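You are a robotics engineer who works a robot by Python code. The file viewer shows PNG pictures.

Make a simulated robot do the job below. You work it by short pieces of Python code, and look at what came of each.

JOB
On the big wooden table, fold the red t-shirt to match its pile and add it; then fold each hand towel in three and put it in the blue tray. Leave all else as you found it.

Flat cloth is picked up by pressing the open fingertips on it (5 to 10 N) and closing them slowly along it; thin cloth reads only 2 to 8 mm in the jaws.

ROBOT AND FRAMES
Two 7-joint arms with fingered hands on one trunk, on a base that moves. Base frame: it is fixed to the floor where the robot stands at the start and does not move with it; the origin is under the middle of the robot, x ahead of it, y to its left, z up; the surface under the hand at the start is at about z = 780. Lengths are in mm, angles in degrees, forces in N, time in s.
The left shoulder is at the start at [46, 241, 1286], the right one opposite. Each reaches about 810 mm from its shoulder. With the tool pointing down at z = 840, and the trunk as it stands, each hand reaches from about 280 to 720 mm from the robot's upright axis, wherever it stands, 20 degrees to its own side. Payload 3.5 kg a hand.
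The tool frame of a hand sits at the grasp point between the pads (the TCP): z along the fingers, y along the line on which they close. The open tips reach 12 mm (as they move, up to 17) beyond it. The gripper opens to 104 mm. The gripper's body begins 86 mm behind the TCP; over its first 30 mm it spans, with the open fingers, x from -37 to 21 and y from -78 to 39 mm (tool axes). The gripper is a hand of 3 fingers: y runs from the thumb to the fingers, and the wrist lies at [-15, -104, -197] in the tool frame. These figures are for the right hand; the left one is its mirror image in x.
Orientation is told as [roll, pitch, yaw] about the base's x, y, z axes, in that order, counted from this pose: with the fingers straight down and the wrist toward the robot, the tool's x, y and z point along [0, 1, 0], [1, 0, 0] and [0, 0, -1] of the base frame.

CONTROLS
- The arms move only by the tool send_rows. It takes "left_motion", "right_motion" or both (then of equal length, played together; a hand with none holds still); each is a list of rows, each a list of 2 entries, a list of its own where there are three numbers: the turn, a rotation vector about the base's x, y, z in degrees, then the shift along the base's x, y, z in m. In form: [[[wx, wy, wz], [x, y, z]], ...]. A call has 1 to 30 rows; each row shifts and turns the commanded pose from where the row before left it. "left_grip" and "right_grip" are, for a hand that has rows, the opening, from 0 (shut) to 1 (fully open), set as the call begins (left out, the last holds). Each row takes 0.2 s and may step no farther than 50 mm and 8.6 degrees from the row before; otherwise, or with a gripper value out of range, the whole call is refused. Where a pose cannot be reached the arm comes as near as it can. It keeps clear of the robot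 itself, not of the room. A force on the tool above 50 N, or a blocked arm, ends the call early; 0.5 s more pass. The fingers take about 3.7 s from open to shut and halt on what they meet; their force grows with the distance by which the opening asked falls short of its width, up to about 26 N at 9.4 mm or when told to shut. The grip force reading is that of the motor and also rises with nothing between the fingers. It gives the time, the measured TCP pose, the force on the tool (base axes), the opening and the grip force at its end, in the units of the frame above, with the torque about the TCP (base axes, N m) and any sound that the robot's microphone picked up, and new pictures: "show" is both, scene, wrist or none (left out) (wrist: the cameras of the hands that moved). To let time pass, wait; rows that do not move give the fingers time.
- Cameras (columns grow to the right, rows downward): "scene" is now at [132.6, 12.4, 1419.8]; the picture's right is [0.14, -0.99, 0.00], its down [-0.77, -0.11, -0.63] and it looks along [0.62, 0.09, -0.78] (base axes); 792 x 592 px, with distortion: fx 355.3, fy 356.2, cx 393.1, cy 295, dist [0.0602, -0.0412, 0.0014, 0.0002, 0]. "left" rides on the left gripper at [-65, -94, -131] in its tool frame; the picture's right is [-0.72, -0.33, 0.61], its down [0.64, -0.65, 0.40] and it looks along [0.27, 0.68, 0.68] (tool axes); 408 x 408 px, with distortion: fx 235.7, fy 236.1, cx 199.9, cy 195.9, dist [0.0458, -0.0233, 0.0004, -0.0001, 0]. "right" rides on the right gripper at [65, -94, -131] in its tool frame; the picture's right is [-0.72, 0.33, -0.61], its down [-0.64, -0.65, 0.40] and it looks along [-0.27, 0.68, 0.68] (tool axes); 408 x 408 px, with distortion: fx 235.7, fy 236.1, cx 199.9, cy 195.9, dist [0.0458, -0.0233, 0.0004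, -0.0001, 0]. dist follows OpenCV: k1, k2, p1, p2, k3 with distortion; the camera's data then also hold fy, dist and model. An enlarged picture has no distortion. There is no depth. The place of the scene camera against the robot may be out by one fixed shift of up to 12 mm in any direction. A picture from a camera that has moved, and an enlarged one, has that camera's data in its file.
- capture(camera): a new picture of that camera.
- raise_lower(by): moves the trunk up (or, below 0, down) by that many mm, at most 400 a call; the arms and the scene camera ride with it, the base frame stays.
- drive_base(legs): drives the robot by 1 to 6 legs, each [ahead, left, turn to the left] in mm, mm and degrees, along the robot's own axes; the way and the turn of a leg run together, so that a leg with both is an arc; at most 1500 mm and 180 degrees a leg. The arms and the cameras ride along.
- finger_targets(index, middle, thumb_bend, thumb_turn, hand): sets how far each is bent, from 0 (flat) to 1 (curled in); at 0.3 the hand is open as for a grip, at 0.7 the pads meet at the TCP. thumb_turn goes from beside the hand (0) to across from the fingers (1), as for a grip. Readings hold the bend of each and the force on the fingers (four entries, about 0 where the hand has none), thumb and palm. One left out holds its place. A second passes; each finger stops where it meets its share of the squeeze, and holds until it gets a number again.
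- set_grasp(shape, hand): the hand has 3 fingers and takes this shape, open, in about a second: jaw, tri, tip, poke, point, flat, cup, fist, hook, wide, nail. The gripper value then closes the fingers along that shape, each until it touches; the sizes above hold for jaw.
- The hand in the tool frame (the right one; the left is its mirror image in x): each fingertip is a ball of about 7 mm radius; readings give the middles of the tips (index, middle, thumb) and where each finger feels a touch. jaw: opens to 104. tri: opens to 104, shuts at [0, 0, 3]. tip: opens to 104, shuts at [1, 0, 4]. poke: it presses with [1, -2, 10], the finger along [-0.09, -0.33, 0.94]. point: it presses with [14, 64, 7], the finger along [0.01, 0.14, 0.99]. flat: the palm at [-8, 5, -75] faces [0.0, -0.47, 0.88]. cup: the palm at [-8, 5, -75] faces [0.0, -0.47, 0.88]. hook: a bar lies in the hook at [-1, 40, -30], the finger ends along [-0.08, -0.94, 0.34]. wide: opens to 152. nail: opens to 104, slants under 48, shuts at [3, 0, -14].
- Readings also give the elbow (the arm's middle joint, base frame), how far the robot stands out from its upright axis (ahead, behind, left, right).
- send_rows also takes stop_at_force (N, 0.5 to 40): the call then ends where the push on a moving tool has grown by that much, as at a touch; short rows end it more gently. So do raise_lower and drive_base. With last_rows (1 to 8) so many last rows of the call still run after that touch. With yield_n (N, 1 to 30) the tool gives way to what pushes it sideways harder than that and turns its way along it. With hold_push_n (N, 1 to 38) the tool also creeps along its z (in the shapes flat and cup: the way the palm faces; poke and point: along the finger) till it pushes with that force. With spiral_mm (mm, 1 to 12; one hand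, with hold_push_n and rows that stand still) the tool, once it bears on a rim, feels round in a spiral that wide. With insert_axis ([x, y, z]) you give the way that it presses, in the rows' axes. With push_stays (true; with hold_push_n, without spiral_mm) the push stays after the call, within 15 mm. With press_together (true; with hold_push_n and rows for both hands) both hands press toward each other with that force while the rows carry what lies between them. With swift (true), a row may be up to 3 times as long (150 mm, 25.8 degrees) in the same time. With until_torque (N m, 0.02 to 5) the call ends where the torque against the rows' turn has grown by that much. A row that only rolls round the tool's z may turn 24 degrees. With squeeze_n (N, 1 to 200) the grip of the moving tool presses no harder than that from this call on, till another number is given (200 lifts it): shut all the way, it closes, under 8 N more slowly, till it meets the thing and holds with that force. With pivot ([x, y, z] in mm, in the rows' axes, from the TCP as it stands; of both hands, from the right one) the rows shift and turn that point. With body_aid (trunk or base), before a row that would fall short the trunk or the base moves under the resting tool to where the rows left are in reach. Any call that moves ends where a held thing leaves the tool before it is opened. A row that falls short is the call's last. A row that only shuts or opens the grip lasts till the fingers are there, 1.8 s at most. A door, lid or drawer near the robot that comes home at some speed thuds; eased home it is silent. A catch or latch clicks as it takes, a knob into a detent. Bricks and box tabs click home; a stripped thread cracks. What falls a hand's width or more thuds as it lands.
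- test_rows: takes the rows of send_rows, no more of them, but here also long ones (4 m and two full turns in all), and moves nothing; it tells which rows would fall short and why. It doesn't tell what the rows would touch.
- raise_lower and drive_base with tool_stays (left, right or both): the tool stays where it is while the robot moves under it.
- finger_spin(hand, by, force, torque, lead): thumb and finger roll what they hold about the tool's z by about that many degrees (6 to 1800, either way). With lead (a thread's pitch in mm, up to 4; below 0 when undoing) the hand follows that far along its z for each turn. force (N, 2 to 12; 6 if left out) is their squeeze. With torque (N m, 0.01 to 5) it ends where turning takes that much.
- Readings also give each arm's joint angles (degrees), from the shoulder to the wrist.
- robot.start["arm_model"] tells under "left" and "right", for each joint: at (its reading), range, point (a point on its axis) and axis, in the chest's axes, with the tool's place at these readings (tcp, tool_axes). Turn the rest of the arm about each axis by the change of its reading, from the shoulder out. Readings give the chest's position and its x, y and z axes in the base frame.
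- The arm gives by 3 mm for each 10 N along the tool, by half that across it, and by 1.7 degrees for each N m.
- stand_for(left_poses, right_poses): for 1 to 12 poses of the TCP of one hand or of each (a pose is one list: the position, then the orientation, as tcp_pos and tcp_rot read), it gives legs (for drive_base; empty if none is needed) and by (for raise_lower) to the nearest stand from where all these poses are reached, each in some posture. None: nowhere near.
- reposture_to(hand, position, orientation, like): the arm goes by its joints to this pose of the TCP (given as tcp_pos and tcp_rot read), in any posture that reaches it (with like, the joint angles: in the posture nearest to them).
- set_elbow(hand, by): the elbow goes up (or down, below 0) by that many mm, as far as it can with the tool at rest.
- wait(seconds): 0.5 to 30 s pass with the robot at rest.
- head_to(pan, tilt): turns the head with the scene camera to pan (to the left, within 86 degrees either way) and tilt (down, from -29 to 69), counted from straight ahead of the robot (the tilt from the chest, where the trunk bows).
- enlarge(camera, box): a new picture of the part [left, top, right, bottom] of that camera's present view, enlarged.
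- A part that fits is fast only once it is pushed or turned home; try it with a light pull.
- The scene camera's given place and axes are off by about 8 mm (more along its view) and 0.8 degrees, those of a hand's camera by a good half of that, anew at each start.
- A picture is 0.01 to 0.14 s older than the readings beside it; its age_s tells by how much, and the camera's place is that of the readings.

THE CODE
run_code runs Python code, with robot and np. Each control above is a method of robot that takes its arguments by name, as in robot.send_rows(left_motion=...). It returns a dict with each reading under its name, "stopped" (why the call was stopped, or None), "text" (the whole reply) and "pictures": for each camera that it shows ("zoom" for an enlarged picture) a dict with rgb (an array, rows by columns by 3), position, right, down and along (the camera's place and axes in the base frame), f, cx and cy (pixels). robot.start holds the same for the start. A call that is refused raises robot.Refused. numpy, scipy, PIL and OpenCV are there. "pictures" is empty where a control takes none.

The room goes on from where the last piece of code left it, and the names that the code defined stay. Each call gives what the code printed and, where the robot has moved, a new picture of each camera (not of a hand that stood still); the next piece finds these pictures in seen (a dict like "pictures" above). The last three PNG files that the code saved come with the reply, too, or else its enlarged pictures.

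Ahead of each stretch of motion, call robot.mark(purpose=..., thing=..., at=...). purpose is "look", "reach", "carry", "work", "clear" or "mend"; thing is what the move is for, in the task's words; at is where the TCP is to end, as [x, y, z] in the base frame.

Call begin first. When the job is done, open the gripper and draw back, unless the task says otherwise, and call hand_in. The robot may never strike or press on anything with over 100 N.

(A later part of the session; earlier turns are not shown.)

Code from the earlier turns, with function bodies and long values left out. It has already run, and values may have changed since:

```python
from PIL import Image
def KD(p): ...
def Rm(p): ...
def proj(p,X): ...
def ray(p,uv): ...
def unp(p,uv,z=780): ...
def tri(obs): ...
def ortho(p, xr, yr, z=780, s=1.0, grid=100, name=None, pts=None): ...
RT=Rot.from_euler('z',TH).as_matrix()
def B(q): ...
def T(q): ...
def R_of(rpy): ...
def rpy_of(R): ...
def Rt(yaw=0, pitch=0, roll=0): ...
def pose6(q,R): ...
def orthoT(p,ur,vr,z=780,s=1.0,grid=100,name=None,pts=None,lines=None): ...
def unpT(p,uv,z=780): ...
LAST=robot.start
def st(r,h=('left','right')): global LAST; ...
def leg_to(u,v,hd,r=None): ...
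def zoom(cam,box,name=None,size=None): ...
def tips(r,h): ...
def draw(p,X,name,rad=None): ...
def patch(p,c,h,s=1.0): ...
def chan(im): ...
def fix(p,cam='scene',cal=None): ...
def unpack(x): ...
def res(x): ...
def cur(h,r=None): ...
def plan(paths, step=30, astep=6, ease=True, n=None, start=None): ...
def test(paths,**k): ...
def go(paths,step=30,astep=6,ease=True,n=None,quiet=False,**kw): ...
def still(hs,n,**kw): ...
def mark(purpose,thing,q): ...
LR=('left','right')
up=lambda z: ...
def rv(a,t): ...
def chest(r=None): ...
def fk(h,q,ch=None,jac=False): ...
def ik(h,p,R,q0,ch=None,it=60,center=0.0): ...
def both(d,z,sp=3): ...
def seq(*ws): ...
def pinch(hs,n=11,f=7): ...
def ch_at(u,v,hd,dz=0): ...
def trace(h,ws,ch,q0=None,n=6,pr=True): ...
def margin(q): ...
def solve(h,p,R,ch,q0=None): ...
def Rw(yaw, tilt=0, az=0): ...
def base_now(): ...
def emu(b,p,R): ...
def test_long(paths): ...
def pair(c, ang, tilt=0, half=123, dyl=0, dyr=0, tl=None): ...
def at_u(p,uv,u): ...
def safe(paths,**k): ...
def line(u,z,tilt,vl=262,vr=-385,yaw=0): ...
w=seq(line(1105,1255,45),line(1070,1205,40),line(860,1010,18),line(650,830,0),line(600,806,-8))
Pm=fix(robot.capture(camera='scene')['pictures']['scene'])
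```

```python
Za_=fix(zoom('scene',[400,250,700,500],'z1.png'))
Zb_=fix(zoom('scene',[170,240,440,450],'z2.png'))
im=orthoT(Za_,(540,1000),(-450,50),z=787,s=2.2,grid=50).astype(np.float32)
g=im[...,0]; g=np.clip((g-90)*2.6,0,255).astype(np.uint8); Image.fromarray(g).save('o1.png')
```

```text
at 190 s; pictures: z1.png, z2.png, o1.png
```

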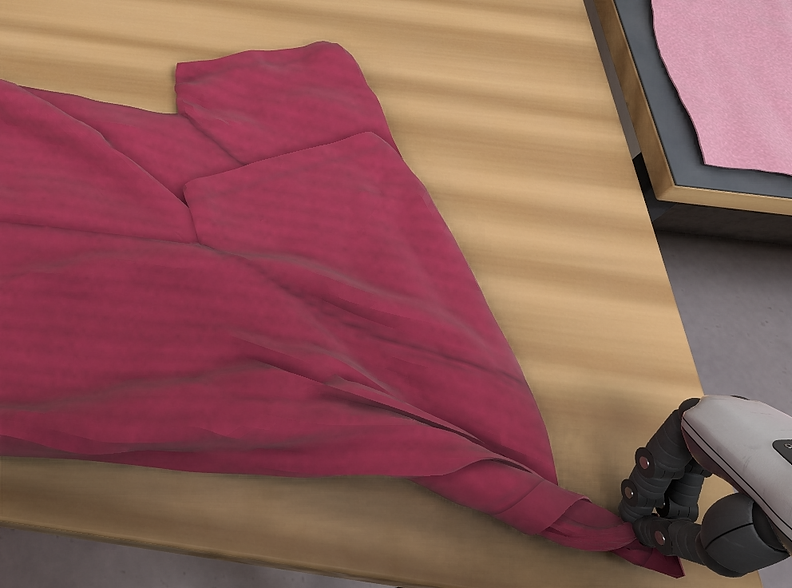

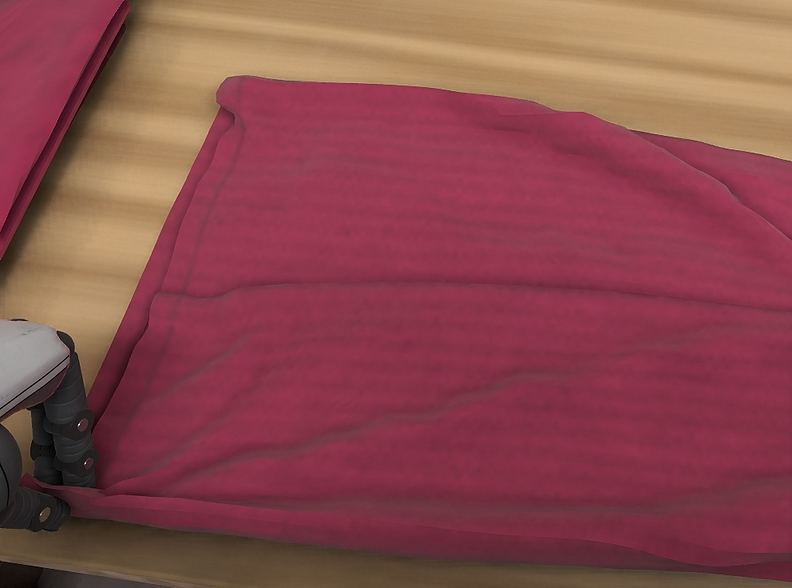

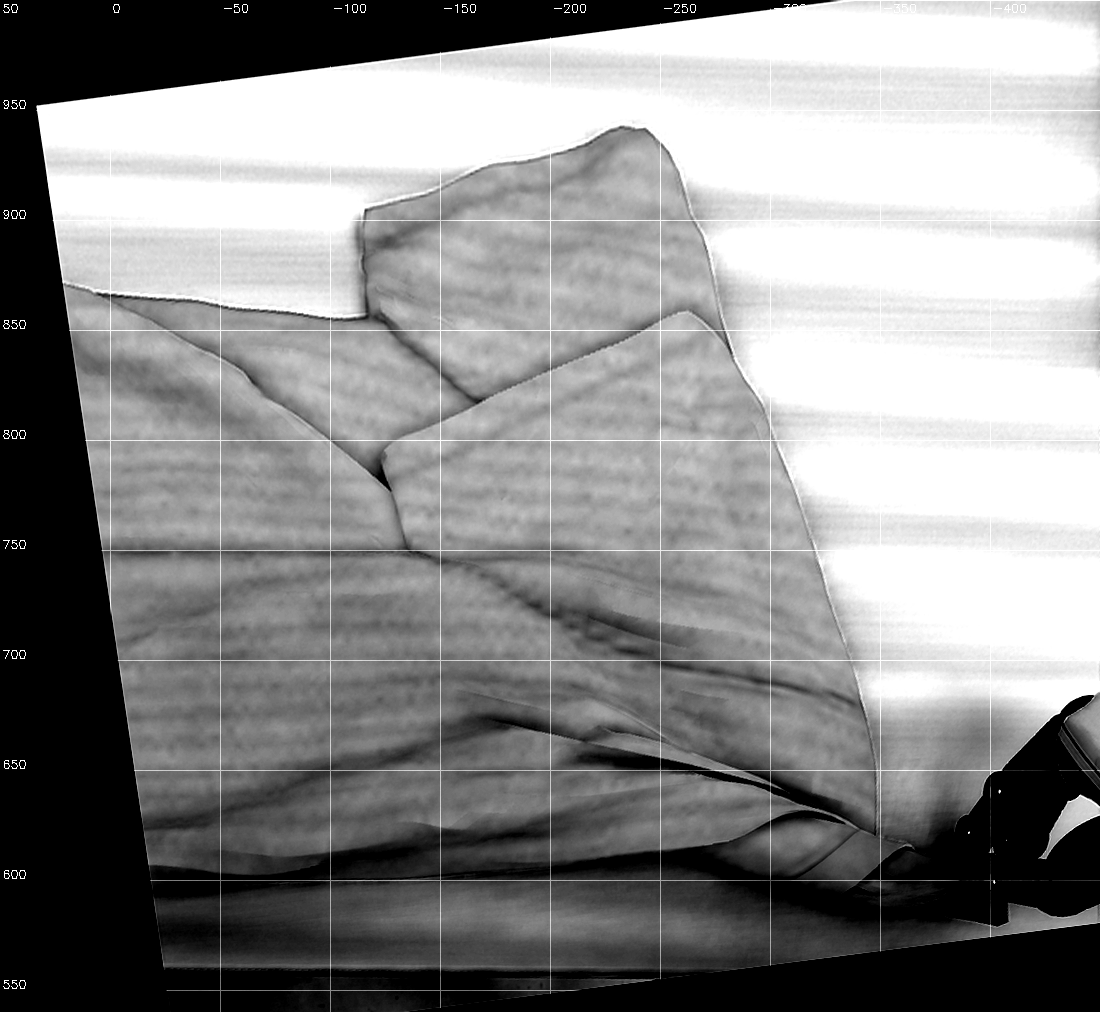

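```python
r=still(LR,4,left_grip=0.3,right_grip=0.3)
pl,pr=cur('left')[0],cur('right')[0]
mark('mend','red t-shirt',[870,262,860])
r=safe({'left':[(pl+[10,0,60],Rt(0,0)),([750,265,890],None),([868,265,862],Rt(0,-0.7))],'right':[(pr+[10,0,60],Rt(0,0)),([760,-330,890],None),([905,-240,862],Rt(0,-0.7))]},step=35,left_grip=0.5,right_grip=0.5)
zoom('left',[130,150,330,350],'z1.png',2);zoom('scene',[205,240,305,340],'z2.png')
Pm=fix(robot.capture(camera='scene')['pictures']['scene'])
orthoT(Pm,(500,1200),(-500,400),z=785,s=1.3,grid=50,name='o1.png');
```

```text
t 192.1 stopped None base [322.4, 16.4, 13.3] T [318. -58.] chest [369.0, 25.1, 1199.9]
  left T [599.4 261.5 806.3] rpyT [0.  7.9 0.2] F [0.2 0.4 0. ] w 30.4 gf 0.1 ff [0.0, 0.0, 0.1, 0.0, 0.0, 0.1] 
     q [-35.9, 76.3, -3.3, 141.3, 16.3, -56.7, 67.0] elb [ 355.  473. 1125.]
  right T [ 600.  -385.8  806.3] rpyT [0.1 8.1 0.1] F [0.2 1.3 0.5] w 32.5 gf 0.0 ff [0.0, 0.0, 0.0, 0.1, 0.0, 0.1] 
     q [-37.4, 78.2, -2.0, 140.8, 16.8, -55.1, 68.0] elb [ 361. -596. 1133.]
Traceback (most recent call last):
  File "code54", line 5, in <module>
    r=safe({'left':[(pl+[10,0,60],Rt(0,0)),([750,265,890],None),([868,265,862],Rt(0,-0.7))],'right':[(pr+[10,0,60],Rt(0,0)),([760,-330,890],None),([905,-240,862],Rt(0,-0.7))]},step=35,left_grip=0.5,right_grip=0.5)
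  File "code42", line 15, in safe
    if 'every row is in reach' not in t: raise RuntimeError(t)
                                         ^^^^^^^^^^^^^^^^^^^^^
RuntimeError: left hand would fall short: row 1, 2 (row 1: joint 4 at its end (1 is at the shoulder); short by 6.0 mm and 1.0 degrees; another posture of the arm reaches the last pose; with body_aid the robot looks for a place from which the rows are in reach)
right hand would fall short: row 1, 2, 3 (row 1: joint 4 at its end (1 is at the shoulder); short by 3.0 mm and 0.0 degrees; another posture of the arm reaches the last pose; with body_aid the robot looks for a place from which the rows are in reach)
left fingertips at the last pose, as now bent (base frame): [[808.0, 457.0, 858.0], [804.0, 473.0, 858.0], [760.0, 452.0, 858.0]]
right fingertips at the last pose, as now bent (base frame): [[956.0, -15.0, 858.0], [961.0, -31.0, 858.0], [912.0, -31.0, 858.0]]
at 192 s; pictures: scene, right, left
```

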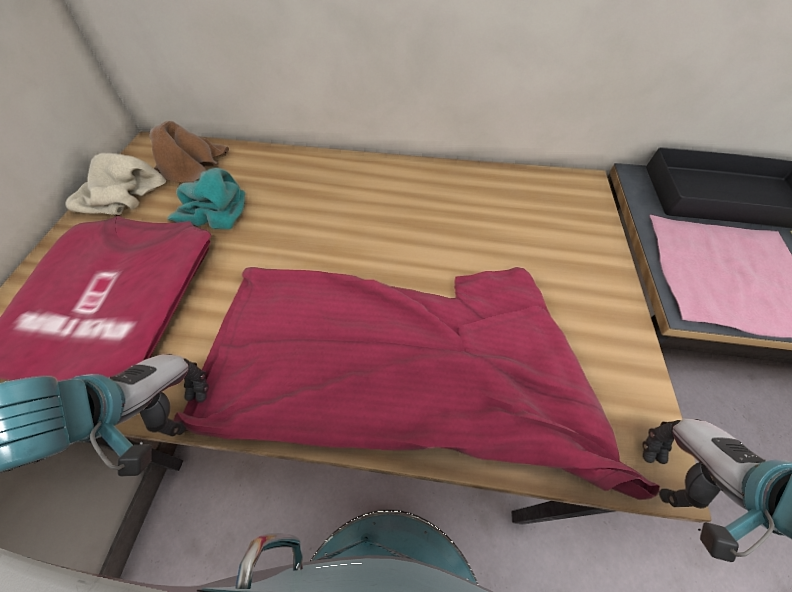

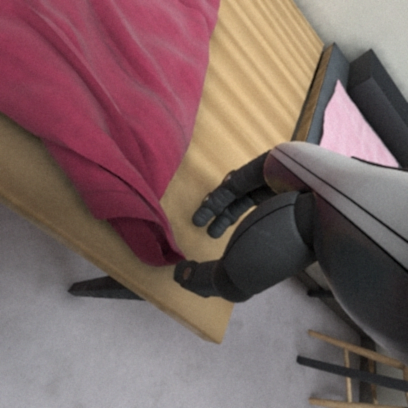

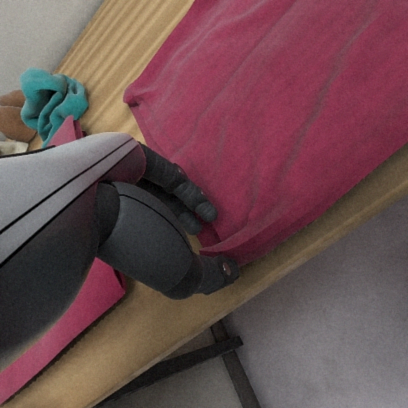

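```python
r=safe({'left':[(pl+[22,12,45],None),([750,270,890],Rt(0,0)),([868,265,862],Rt(0,-0.7))],'right':[(pr+[22,-12,45],None),([760,-330,890],Rt(0,0)),([905,-240,862],Rt(0,-0.7))]},step=35,left_grip=0.5,right_grip=0.5)
zoom('left',[130,150,330,350],'z1.png',2);zoom('scene',[205,240,305,340],'z2.png')
Pm=fix(robot.capture(camera='scene')['pictures']['scene'])
orthoT(Pm,(500,1200),(-500,400),z=785,s=1.3,grid=50,name='o1.png');
```

```text
t 195.8 stopped None base [322.4, 16.4, 13.3] T [318. -58.] chest [369.6, 25.1, 1197.9]
  left T [867.8 264.6 862. ] rpyT [ 0.1 -0.5 -0.2] F [ 0.2  0.5 -0.1] w 50.5 gf 0.0 ff [0.0, 0.1, 0.0, 0.0, 0.0, 0.0] 
     q [-60.5, 132.5, 29.8, 101.3, 40.1, -28.2, 91.3] elb [ 593.  393. 1252.]
  right T [ 904.5 -239.6  862.1] rpyT [ 0.  -0.8 -0.1] F [-0.3  0.2  0.5] w 50.8 gf 0.1 ff [0.0, 0.0, 0.0, 0.0, 0.0, 0.1] 
     q [45.6, 24.6, -38.8, 94.3, 19.4, -79.0, 37.7] elb [ 576. -411.  987.]
at 196 s; pictures: scene, right, left, z1.png, z2.png, o1.png
```

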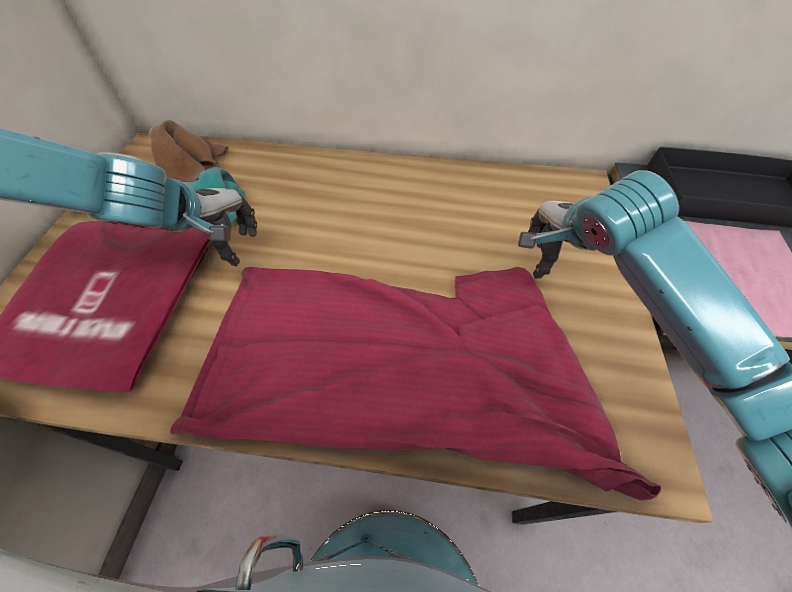

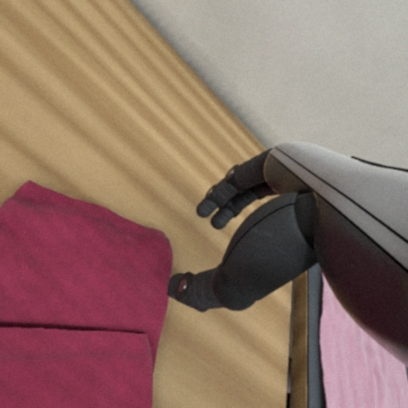

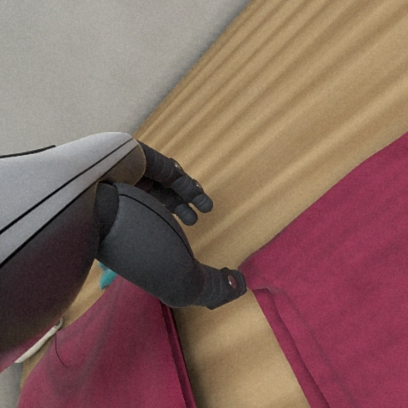

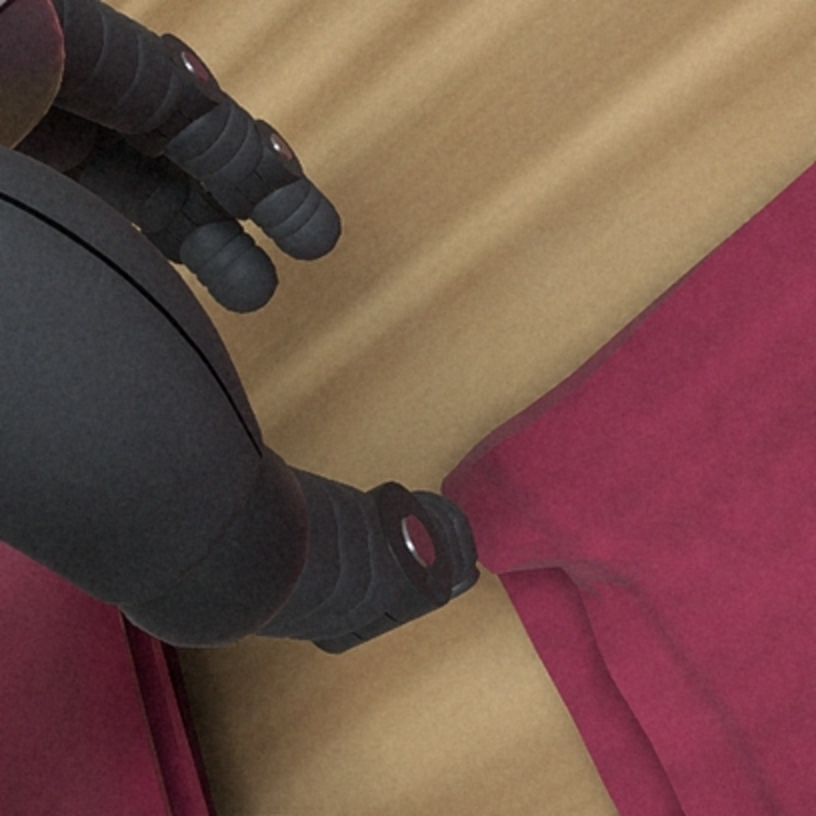

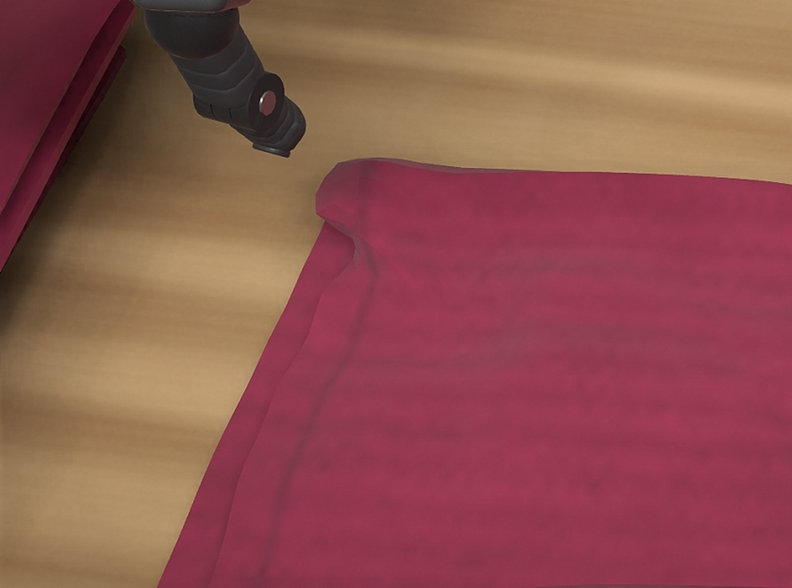

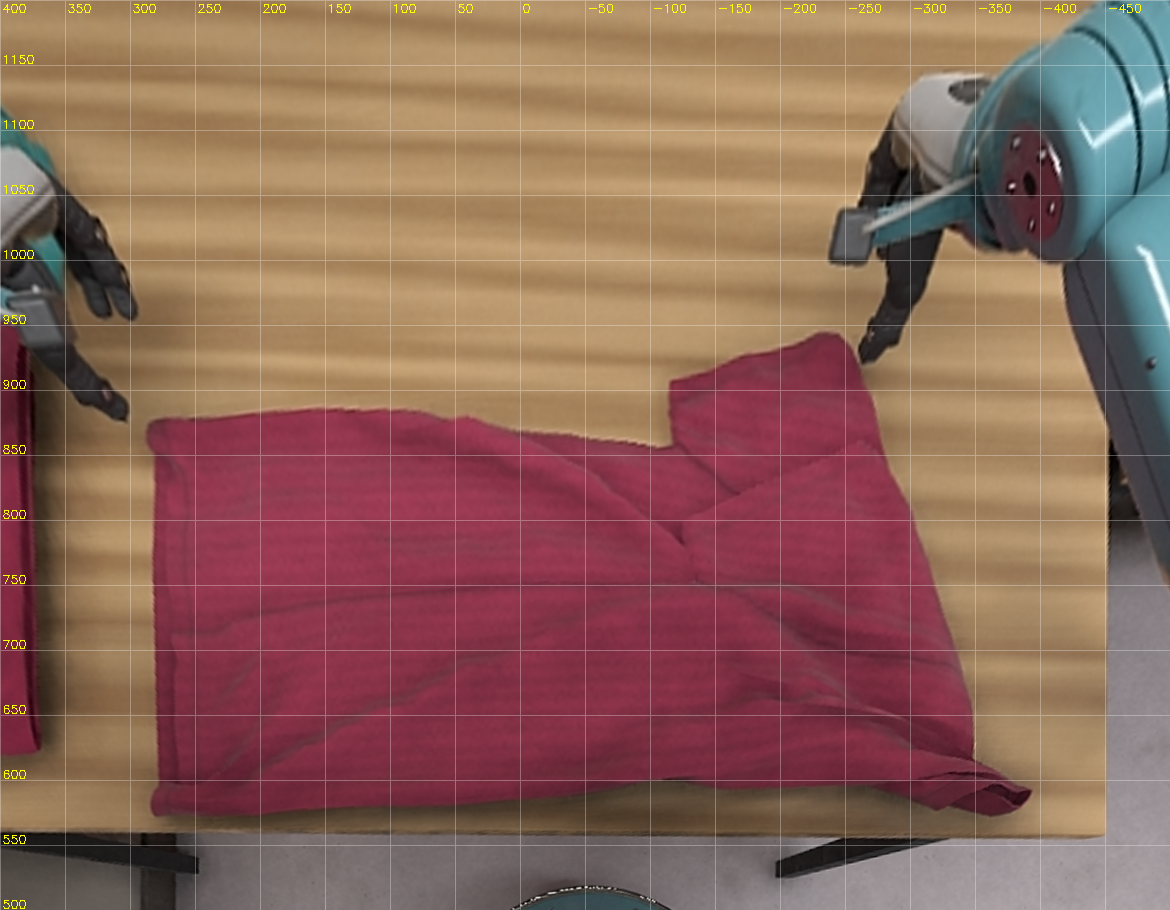

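```python
r=st(robot.set_elbow(hand='left',by=-240),['left'])
SP=np.array([897,-246,798.])
mark('mend','red t-shirt',SP)
r=safe({'right':[(SP+up(25),Rt(18,-0.7)),(SP,None)]},step=22,right_grip=0.4)
r=pinch(['right'],n=8,f=7); print(r['right_fingertips'])
r=safe({'right':[(SP+[5,0,70],None)]},step=20)
```

```text
t 196.7 stopped None base [322.4, 16.3, 13.3] T [318. -58.] chest [369.7, 25.3, 1196.7]
  left T [867.6 265.  862. ] rpyT [ 0.1 -0.5 -0.2] F [ 0.3 -0.2 -0.5] w 50.5 gf 0.0 ff [0.0, 0.0, 0.1, 0.0, 0.1, 0.1] 
     q [-64.4, 128.3, 37.2, 101.4, 43.2, -31.8, 83.1] elb [ 584.  406. 1234.]
t 198.3 stopped None base [322.4, 16.4, 13.3] T [318. -58.] chest [370.0, 25.2, 1196.6]
  right T [ 897.1 -246.2  797.4] rpyT [-0.2 -0.5 17.9] F [-0.4  0.1  0.2] w 42.2 gf 0.2 ff [0.1, 0.0, 0.0, 0.1, 0.0, 0.0] 
     q [41.9, 28.7, -40.7, 86.9, 31.5, -61.2, 17.4] elb [ 557. -430.  980.]
t 199.4 stopped None base [322.4, 16.3, 13.3] T [318. -58.] chest [369.3, 25.2, 1196.8]
  right T [ 898.  -245.5  793.1] rpyT [-0.2 -0.8 17.9] F [-2.  -1.3  7.6] w 42.5 gf 0.0 ff [0.0, 0.0, 0.0, 0.1, 0.0, 0.1] 
     q [41.6, 28.3, -40.8, 86.0, 31.1, -60.2, 17.3] elb [ 557. -428.  978.]
t 203.4 stopped None base [322.4, 16.4, 13.3] T [318. -58.] chest [369.3, 25.3, 1196.7]
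  right T [ 897.5 -245.1  794.2] rpyT [-0.1 -0.7 17.9] F [-1.9  0.7  6.1] w 0.0 gf 26.2 ff [0.0, 0.0, 0.1, 0.0, 0.1, 0.0] 
     q [41.7, 28.4, -40.7, 86.3, 31.3, -60.5, 17.3] elb [ 556. -428.  978.]
[[5.9, 3.9, 4.8], [-13.5, 3.7, 3.8], [-1.1, -10.7, 4.5]]
t 204.9 stopped None base [322.4, 16.4, 13.3] T [318. -58.] chest [370.0, 25.3, 1196.6]
  right T [ 901.7 -246.8  864.9] rpyT [-0.2 -0.6 17.9] F [-0.7  0.8 -0.3] w 0.0 gf 25.7 ff [0.0, 0.0, 0.0, 0.0, 0.0, 0.0] 
     q [46.9, 30.1, -38.4, 93.4, 34.9, -71.3, 18.6] elb [ 573. -437.  999.]
at 205 s; pictures: scene, right
```

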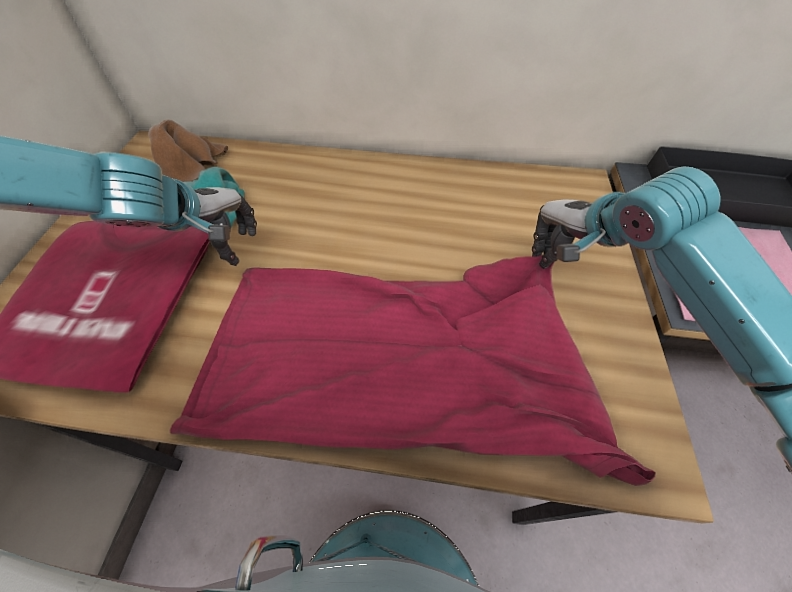

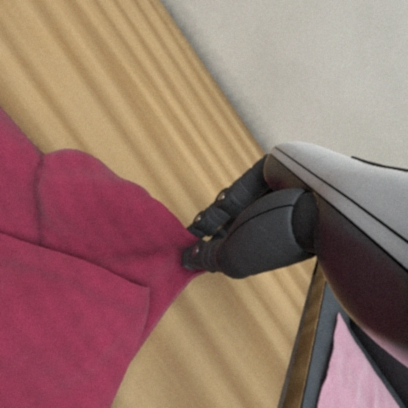

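```python
qa=np.array(LAST['left_joint angles'])
for tgt in [(820,270,960),(780,280,1000)]:
    qb,e=ik('left',tgt,Rw(-20,15),[35,35,-25,105,35,-75,25]); print(np.round(qb),e)
    for s in np.linspace(0,1,9):
        t,R,p=fk('left',qa+(qb-qa)*s); print('  ',np.round(t),np.round(rpy_of(RT.T@R)),np.round(p[3]),np.round(p[5]))
```

```text
[ 17.  60.  -6. 122.  51. -60.  12.] 0.0038261880441665974
   [868. 265. 862.] [ 0. -0. -0.] [ 584.  406. 1234.] [ 762.  280. 1058.]
   [863. 338. 901.] [ 6. -3.  3.] [ 541.  434. 1249.] [ 747.  327. 1092.]
   [844. 392. 928.] [10. -5.  5.] [ 497.  456. 1249.] [ 724.  364. 1114.]
   [822. 424. 941.] [11. -6.  6.] [ 457.  472. 1233.] [ 701.  388. 1125.]
   [803. 432. 942.] [11. -6.  5.] [ 425.  480. 1205.] [ 681.  399. 1127.]
   [793. 419. 938.] [ 9. -6.  3.] [ 406.  481. 1167.] [ 669.  396. 1123.]
   [794. 385. 935.] [ 7. -7. -3.] [ 402.  474. 1124.] [ 666.  382. 1118.]
   [805. 334. 941.] [  5. -10. -10.] [ 413.  460. 1083.] [ 670.  356. 1118.]
   [820. 270. 960.] [  5. -14. -21.] [ 439.  439. 1047.] [ 679.  320. 1126.]
[  4.  67.  11. 131.  58. -62.  15.] 0.0021276479572762317
   [868. 265. 862.] [ 0. -0. -0.] [ 584.  406. 1234.] [ 762.  280. 1058.]
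   [861. 318. 899.] [ 4. -3.  1.] [ 546.  431. 1247.] [ 747.  315. 1091.]
   [845. 356. 927.] [ 7. -4.  3.] [ 507.  452. 1249.] [ 727.  341. 1116.]
   [826. 378. 946.] [ 8. -5.  3.] [ 470.  468. 1239.] [ 705.  359. 1134.]
   [807. 385. 958.] [ 8. -5.  2.] [ 438.  477. 1218.] [ 685.  368. 1145.]
   [793. 377. 966.] [ 7. -6. -1.] [ 414.  482. 1188.] [ 667.  369. 1151.]
   [784. 355. 973.] [ 6. -8. -6.] [ 400.  480. 1153.] [ 654.  363. 1155.]
   [780. 322. 983.] [  5. -10. -12.] [ 398.  472. 1115.] [ 645.  349. 1159.]
   [ 780.  280. 1000.] [  5. -14. -21.] [ 407.  459. 1078.] [ 639.  330. 1166.]
at 205 s; pictures: none, as the robot has not moved
```

```python
qb,e=ik('left',(820,270,960),Rw(-20,15),[35,35,-25,105,35,-75,25])
p6=pose6((820,270,960),Rw(-20,15))
r=st(robot.reposture_to(hand='left',position=p6[:3],orientation=p6[3:],like=[float(a) for a in qb]),['left'])
mark('mend','red t-shirt',[980,-200,1230])
r=st(robot.raise_lower(by=110))
r=safe({'right':[([980,-200,1230],Rw(15,30))]},step=30)
```

```text
t 208.2 stopped None base [322.4, 16.4, 13.3] T [318. -58.] chest [369.9, 25.4, 1197.1]
  left T [820.  269.7 959.7] rpyT [  5.4 -14.  -20.7] F [-0.4  0.6 -0.2] w 50.5 gf 0.1 ff [0.0, 0.0, 0.1, 0.0, 0.1, 0.1] 
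     q [17.3, 60.3, -6.5, 122.1, 50.9, -59.5, 12.4] elb [ 439.  441. 1049.]
t 210.5 stopped None base [322.4, 16.4, 13.3] T [318. -58.] chest [344.8, 19.4, 1306.1]
  left T [ 820.3  270.  1068.6] rpyT [  5.2 -13.8 -20.6] F [-0.  -0.1 -0.1] w 50.5 gf 0.0 ff [0.0, 0.0, 0.1, 0.0, 0.1, 0.0] 
     q [22.4, 60.6, -15.6, 116.2, 51.6, -57.6, 12.3] elb [ 436.  439. 1167.]
  right T [ 902.4 -246.5  973.7] rpyT [-0.2 -0.3 17.9] F [-0.9 -0.2 -0.2] w 0.0 gf 25.9 ff [0.1, 0.0, 0.0, 0.0, 0.0, 0.0] 
     q [43.6, 23.7, -32.8, 85.1, 32.6, -71.6, 11.0] elb [ 559. -408. 1104.]
t 214.0 stopped None base [322.4, 16.4, 13.3] T [318. -58.] chest [344.3, 19.3, 1306.2]
  right T [ 979.8 -200.2 1230.8] rpyT [ -8.6 -29.3  17.7] F [-0.6  0.6 -1.8] w 0.0 gf 26.4 ff [0.0, 0.1, 0.0, 0.1, 0.0, 0.1] 
     q [62.7, 17.0, -30.9, 92.3, 19.2, -72.6, 16.6] elb [ 623. -375. 1176.]
at 214 s; pictures: scene, right, left
```

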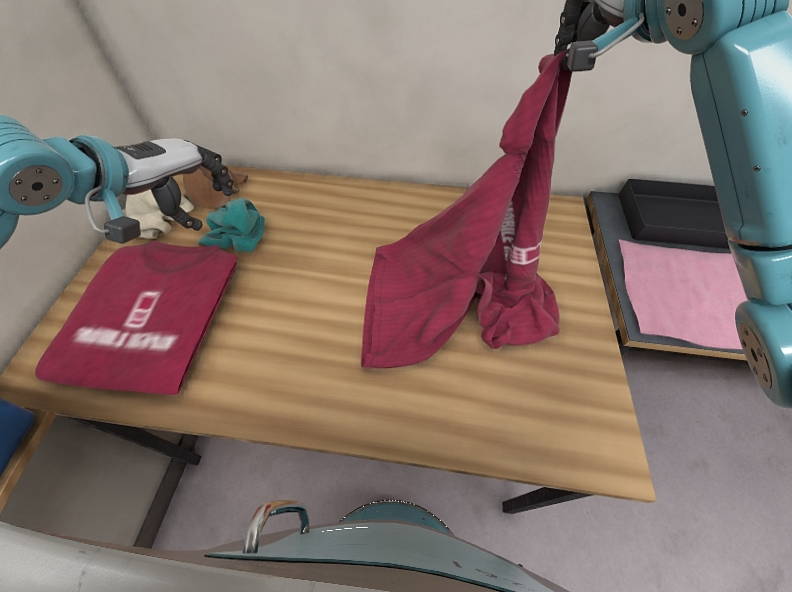

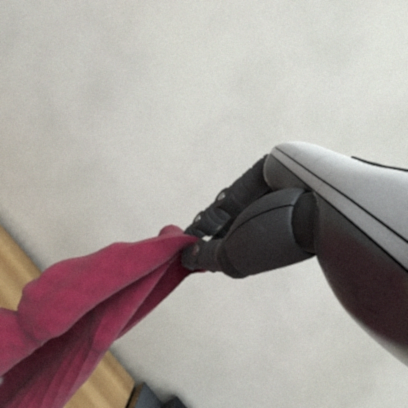

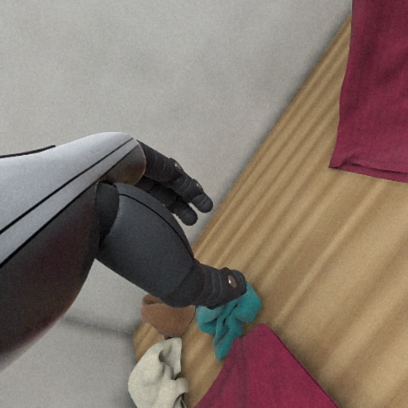

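```python
Zs=fix(zoom('scene',[345,215,445,290],'z1.png'))
Zl=fix(zoom('left',[310,115,408,213],'z2.png',2),'left')
zoom('scene',[330,120,600,390],'z3.png')
Ps=fix(seen['scene']);Pl=fix(seen['left'],'left')
X,e=tri([(Ps,(376,248)),(Pl,(329,167))]);print(T(X),e)
```

```text
[1020.40866816   64.07378521  783.7       ] [array([ 0. , -0.1]), array([0.1, 0.1])]
at 216 s; pictures: z1.png, z2.png, z3.png
```

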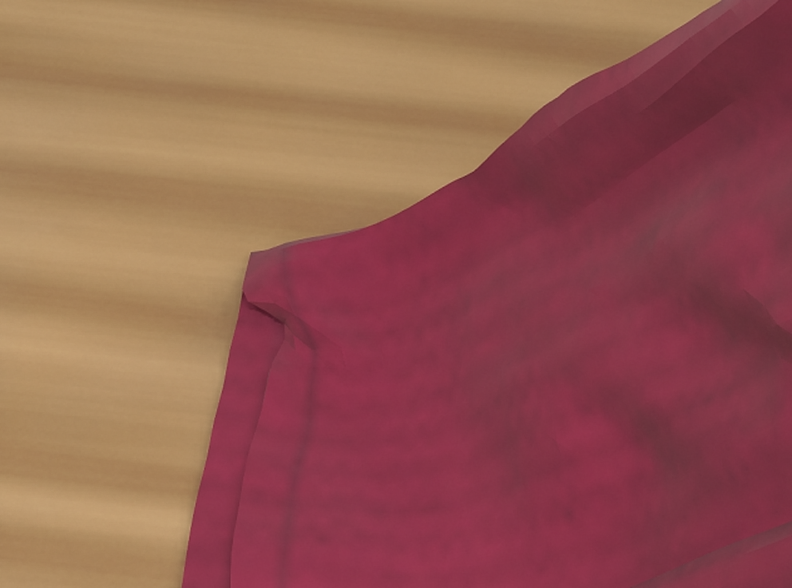

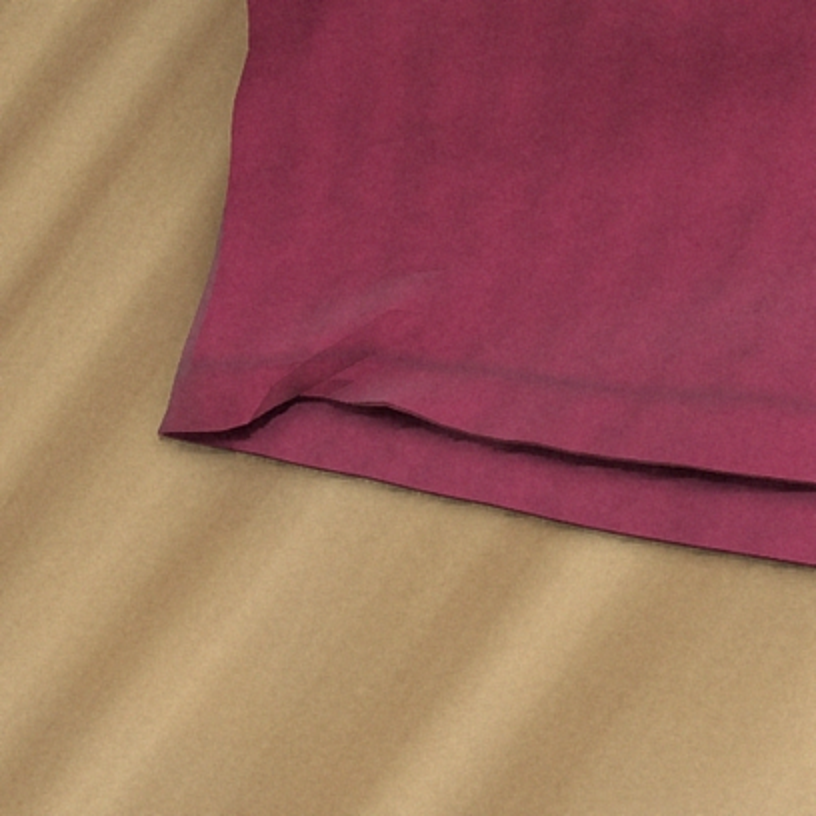

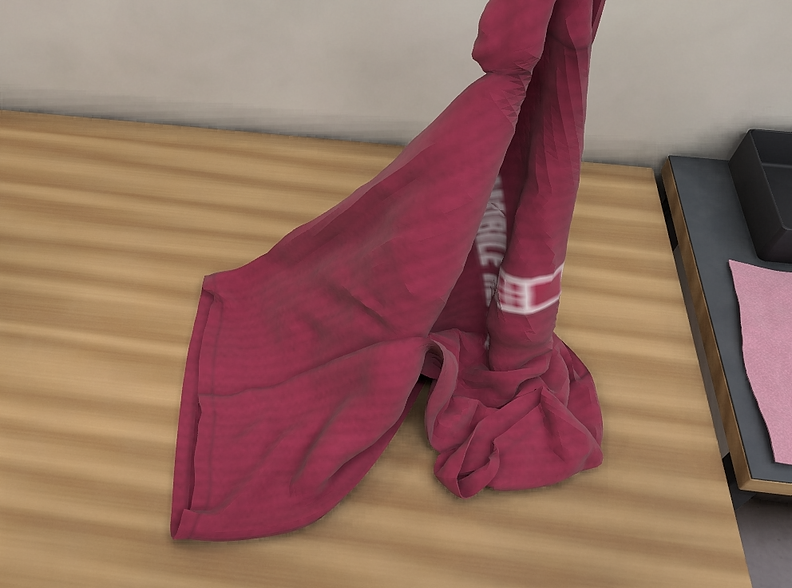

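```python
CP=np.array([990,36,798.]); Rn=Rt(-5,-0.7)
mark('mend','red t-shirt',CP)
r=st(robot.raise_lower(by=-120))
r=safe({'left':[([960,90,870],Rt(-10,-4)),(CP+up(25),Rn),(CP,None)]},step=30,left_grip=0.42)
orthoT(fix(robot.capture(camera='left')['pictures']['left'],'left'),(850,1100),(-150,150),z=785,s=2.5,grid=50,name='o1.png',pts=T(tips(LAST,'left')));
```

```text
t 217.8 stopped None base [322.4, 16.3, 13.3] T [318. -58.] chest [372.3, 25.8, 1186.9]
  left T [819.9 269.7 950.8] rpyT [  5.3 -14.  -20.5] F [0.2 0.1 0.3] w 50.5 gf 0.1 ff [0.0, 0.0, 0.1, 0.0, 0.0, 0.0] 
     q [19.5, 67.3, -12.3, 122.7, 51.4, -54.0, 18.3] elb [ 441.  456. 1070.]
  right T [ 978.3 -200.5 1112.4] rpyT [ -8.6 -29.1  17.7] F [-1.1 -0.5 -0.8] w 0.0 gf 26.0 ff [0.0, 0.0, 0.0, 0.0, 0.0, 0.0] 
     q [62.0, 13.2, -23.9, 100.7, 15.4, -79.9, 12.1] elb [ 643. -358. 1030.]
t 221.8 stopped None base [322.4, 16.4, 13.3] T [318. -58.] chest [372.9, 26.0, 1186.8]
  left T [990.   35.7 796.9] rpyT [-0.2 -0.7 -5.4] F [0.2 0.5 0.3] w 43.7 gf 0.0 ff [0.0, 0.0, 0.0, 0.0, 0.0, 0.1] 
     q [58.4, 4.6, -42.9, 52.9, 17.1, -58.0, 28.9] elb [ 635.  185. 1007.]
at 222 s; pictures: scene, right, left, o1.png
```

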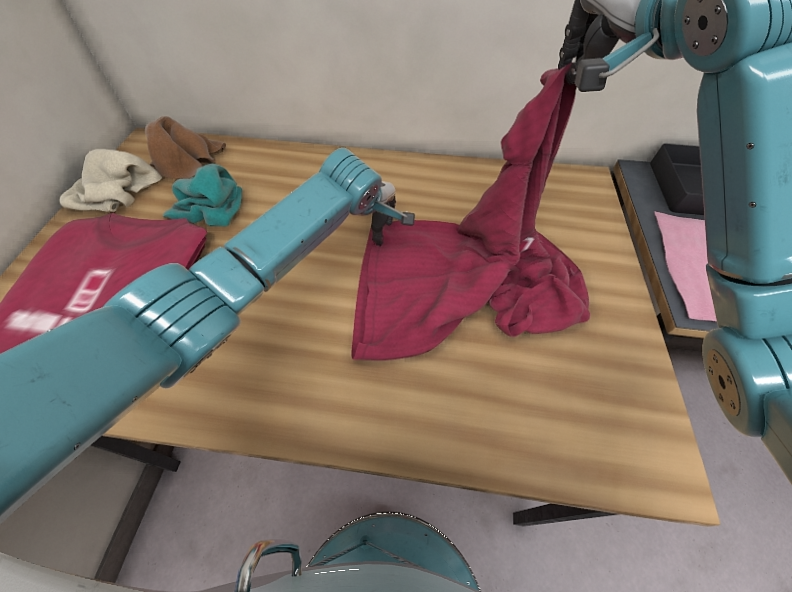

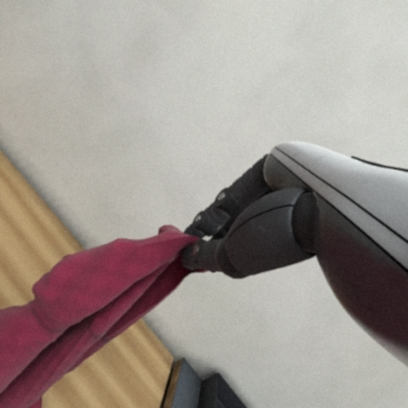

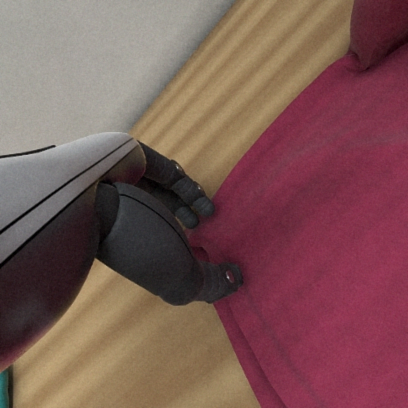

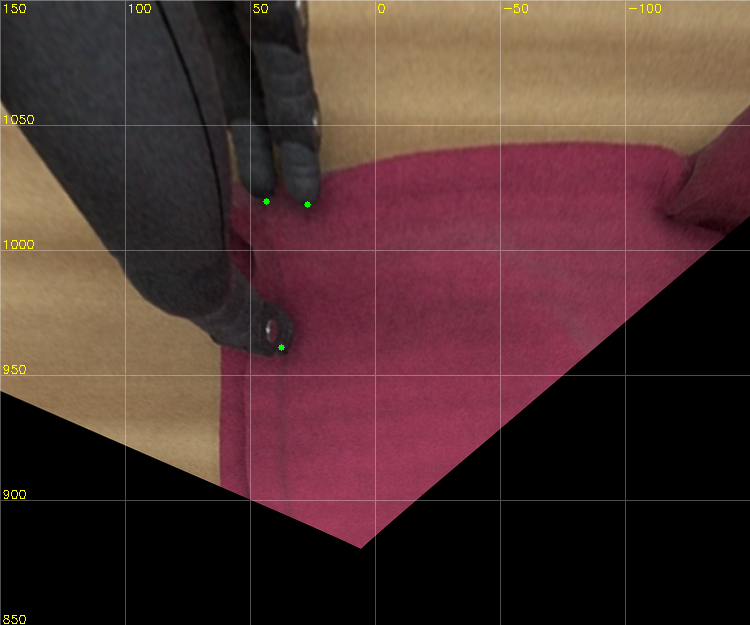

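```python
r=pinch(['left'],n=8,f=7); print(r['left_fingertips'])
r=safe({'left':[([975,90,900],Rw(-3,8)),([960,190,1090],Rw(0,25))],'right':[([975,-225,1160],Rw(10,30)),([960,-255,1230],Rw(0,35))]},step=30)
mark('mend','red t-shirt',[1000,255,1390])
r=st(robot.raise_lower(by=230))
r=safe({'left':[([1020,255,1385],Rw(0,35))],'right':[([1020,-262,1510],Rw(0,45))]},step=20)
r=robot.head_to(pan=0,tilt=32)
```

```text
t 222.9 stopped None base [322.4, 16.4, 13.3] T [318. -58.] chest [372.4, 25.8, 1186.9]
  left T [990.9  35.9 793.9] rpyT [-0.2 -0.8 -5.4] F [-0.3  1.   7.5] w 44.3 gf 0.0 ff [0.0, 0.0, 0.0, 0.0, 0.1, 0.0] 
     q [58.5, 4.3, -42.8, 51.7, 17.1, -57.0, 28.6] elb [ 634.  183. 1007.]
t 226.8 stopped None base [322.4, 16.4, 13.3] T [318. -58.] chest [372.2, 25.7, 1186.9]
  left T [990.7  35.8 794.3] rpyT [-0.3 -0.9 -5.4] F [-1.1  0.1  6.6] w 0.0 gf 26.4 ff [0.0, 0.0, 0.0, 0.0, 0.1, 0.0] 
     q [58.4, 4.4, -42.8, 52.1, 17.0, -57.0, 28.6] elb [ 634.  184. 1006.]
[[-6.1, 3.5, 3.5], [10.0, 3.8, 4.3], [-0.4, -10.6, 3.1]]
t 230.1 stopped None base [322.4, 16.4, 13.3] T [318. -58.] chest [372.8, 26.0, 1187.2]
  left T [ 959.   191.1 1086. ] rpyT [  0.3 -24.8   0.3] F [ 0.  -0.3 -0.8] w 0.0 gf 25.4 ff [0.0, 0.0, 0.0, 0.0, 0.1, 0.0] 
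     q [59.5, 32.5, -25.6, 106.1, 23.3, -81.8, 30.3] elb [ 608.  331. 1041.]
  right T [ 960.4 -254.5 1229.6] rpyT [  0.3 -35.3  -0.3] F [-0.   0.3 -1.3] w 0.0 gf 26.1 ff [0.0, 0.0, 0.0, 0.0, 0.2, 0.1] 
     q [73.0, 13.2, -17.8, 104.4, 10.1, -92.9, 20.5] elb [ 668. -361. 1083.]
  !! left off by 4.3 []
t 233.8 stopped None base [322.5, 16.4, 13.3] T [318. -58.] chest [330.2, 16.0, 1416.5]
  left T [ 959.8  190.7 1314.3] rpyT [  0.2 -25.    0.2] F [-0.3 -0.  -1.3] w 0.0 gf 25.9 ff [0.1, 0.1, 0.0, 0.0, 0.0, 0.1] 
     q [54.3, 23.5, -20.7, 93.8, 18.4, -77.3, 21.1] elb [ 586.  291. 1269.]
  right T [ 961.7 -254.6 1458.8] rpyT [  0.1 -35.4  -0.2] F [-0.7 -0.7 -1.6] w 0.0 gf 26.0 ff [0.1, 0.0, 0.0, 0.0, 0.0, 0.0] 
     q [67.6, 8.4, -14.8, 92.7, 6.5, -84.8, 15.2] elb [ 630. -338. 1322.]
t 236.4 stopped None base [322.4, 16.3, 13.3] T [318. -58.] chest [329.9, 15.8, 1416.4]
  left T [1020.1  255.  1386.7] rpyT [ -0.3 -35.    0.2] F [-0.3 -1.2 -0.9] w 0.0 gf 26.1 ff [0.1, 0.0, 0.0, 0.0, 0.1, 0.1] 
     q [64.3, 25.4, -17.2, 76.8, 24.1, -62.0, 10.7] elb [ 603.  301. 1316.]
  right T [1019.2 -261.9 1510.4] rpyT [  0.2 -44.6  -0.3] F [-0.1  0.  -0.9] w 0.0 gf 26.0 ff [0.1, 0.0, 0.1, 0.1, 0.0, 0.0] 
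     q [76.3, 11.4, -20.8, 77.0, 8.8, -67.1, 18.9] elb [ 640. -351. 1366.]
at 239 s; pictures: scene, right, left
```

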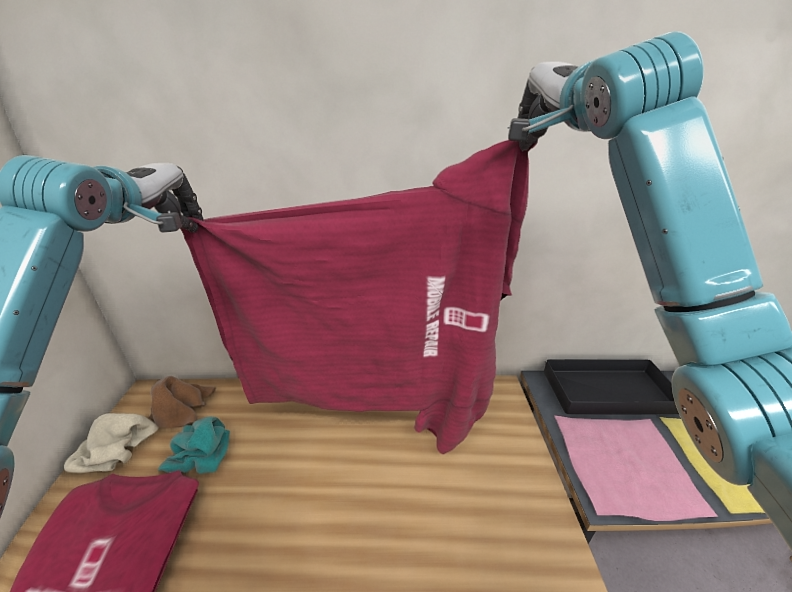

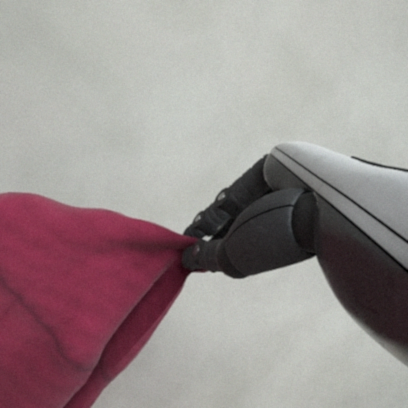

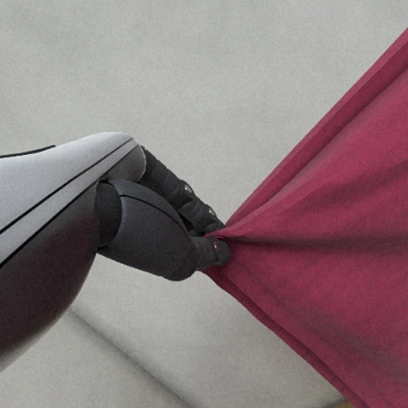

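```python
phi=np.radians(9); g=np.array([-np.cos(phi),np.sin(phi),0])
QL=np.array([742-184+6,258,790.]);QR=np.array([742-317+6,-264,790.])
def laypose(hL,drag,tl,tr):
    tau=QL@g-hL; out={}
    for h,Q,t in (('left',QL,tl),('right',QR,tr)):
        hh=Q@g-tau; out[h]=(Q-(hh+drag)*g+up(hh),Rw(-9,t,-9))
    return out
W=[laypose(625,5,60,60),laypose(585,25,55,55),laypose(540,10,50,50),laypose(330,0,25,20),laypose(95,0,0,-12)]
for w in W: print({h:np.round(w[h][0]) for h in w})
w=seq(*W)
for b in [(385,-58,0,0),(400,-58,0,0)]:
    test_long({h:[emu(b,p,R) for p,R in w[h]] for h in w})
```

```text
{'left': array([1186.,  159., 1415.]), 'right': array([1102., -370., 1465.])}
{'left': array([1166.,  163., 1375.]), 'right': array([1083., -367., 1425.])}
{'left': array([1107.,  172., 1330.]), 'right': array([1023., -358., 1380.])}
{'left': array([ 890.,  206., 1120.]), 'right': array([ 806., -323., 1170.])}
{'left': array([658., 243., 885.]), 'right': array([ 574., -287.,  935.])}
right hand would fall short: row 5 (row 5: joint 4 at its end (1 is at the shoulder); short by 250.0 mm and 24.0 degrees; another posture of the arm reaches the last pose; with body_aid the robot looks for a place from which the rows are in reach)
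right hand would fall short: row 5 (row 5: joint 4 at its end (1 is at the shoulder); short by 333.0 mm and 32.0 degrees; another posture of the arm reaches the last pose; with body_aid the robot looks for a place from which the rows are in reach)
at 239 s; pictures: scene
```

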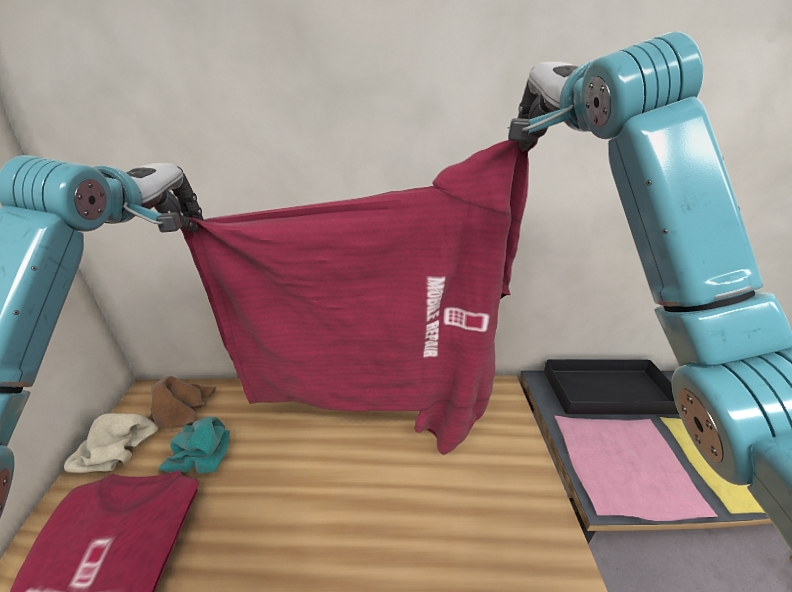

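```python
W=[laypose(620,12,55,55),laypose(585,30,50,52),laypose(540,12,42,45),laypose(330,0,15,5),laypose(95,0,0,-15)]
for w_,u_ in zip(W[:3],(1105,1100,1065)):
    p_,R_=w_['left']; d=(p_[0]-u_)/0.988; w_['left']=(p_+d*g,R_)
w=seq(*W)
robot.head_to(pan=0,tilt=55)
mark('mend','red t-shirt',w['left'][-1][0])
r=safe(w,step=30)
Pm=fix(robot.capture(camera='scene')['pictures']['scene'])
orthoT(Pm,(500,1250),(-500,400),z=785,s=1.3,grid=50,name='o1.png');
```

```text
t 248.1 stopped None base [322.4, 16.4, 13.3] T [318. -58.] chest [329.8, 15.8, 1416.3]
  left T [657.1 243.3 884.1] rpyT [ 0.2  0.2 -8.9] F [ 0.7 -1.1  1. ] w 0.0 gf 26.3 ff [0.1, 0.0, 0.0, 0.0, 0.0, 0.0] 
     q [-14.5, 37.1, -16.1, 102.9, 18.4, -40.7, 18.5] elb [ 305.  355. 1172.]
  right T [ 573.5 -286.7  934.7] rpyT [-0.1 14.9 -9. ] F [-0.3  1.5 -0.2] w 0.0 gf 25.8 ff [0.0, 0.0, 0.1, 0.0, 0.1, 0.0] 
     q [-19.7, 24.4, -17.7, 125.4, 1.8, -79.3, 37.2] elb [ 271. -418. 1146.]
at 248 s; pictures: scene, right, left, o1.png
```

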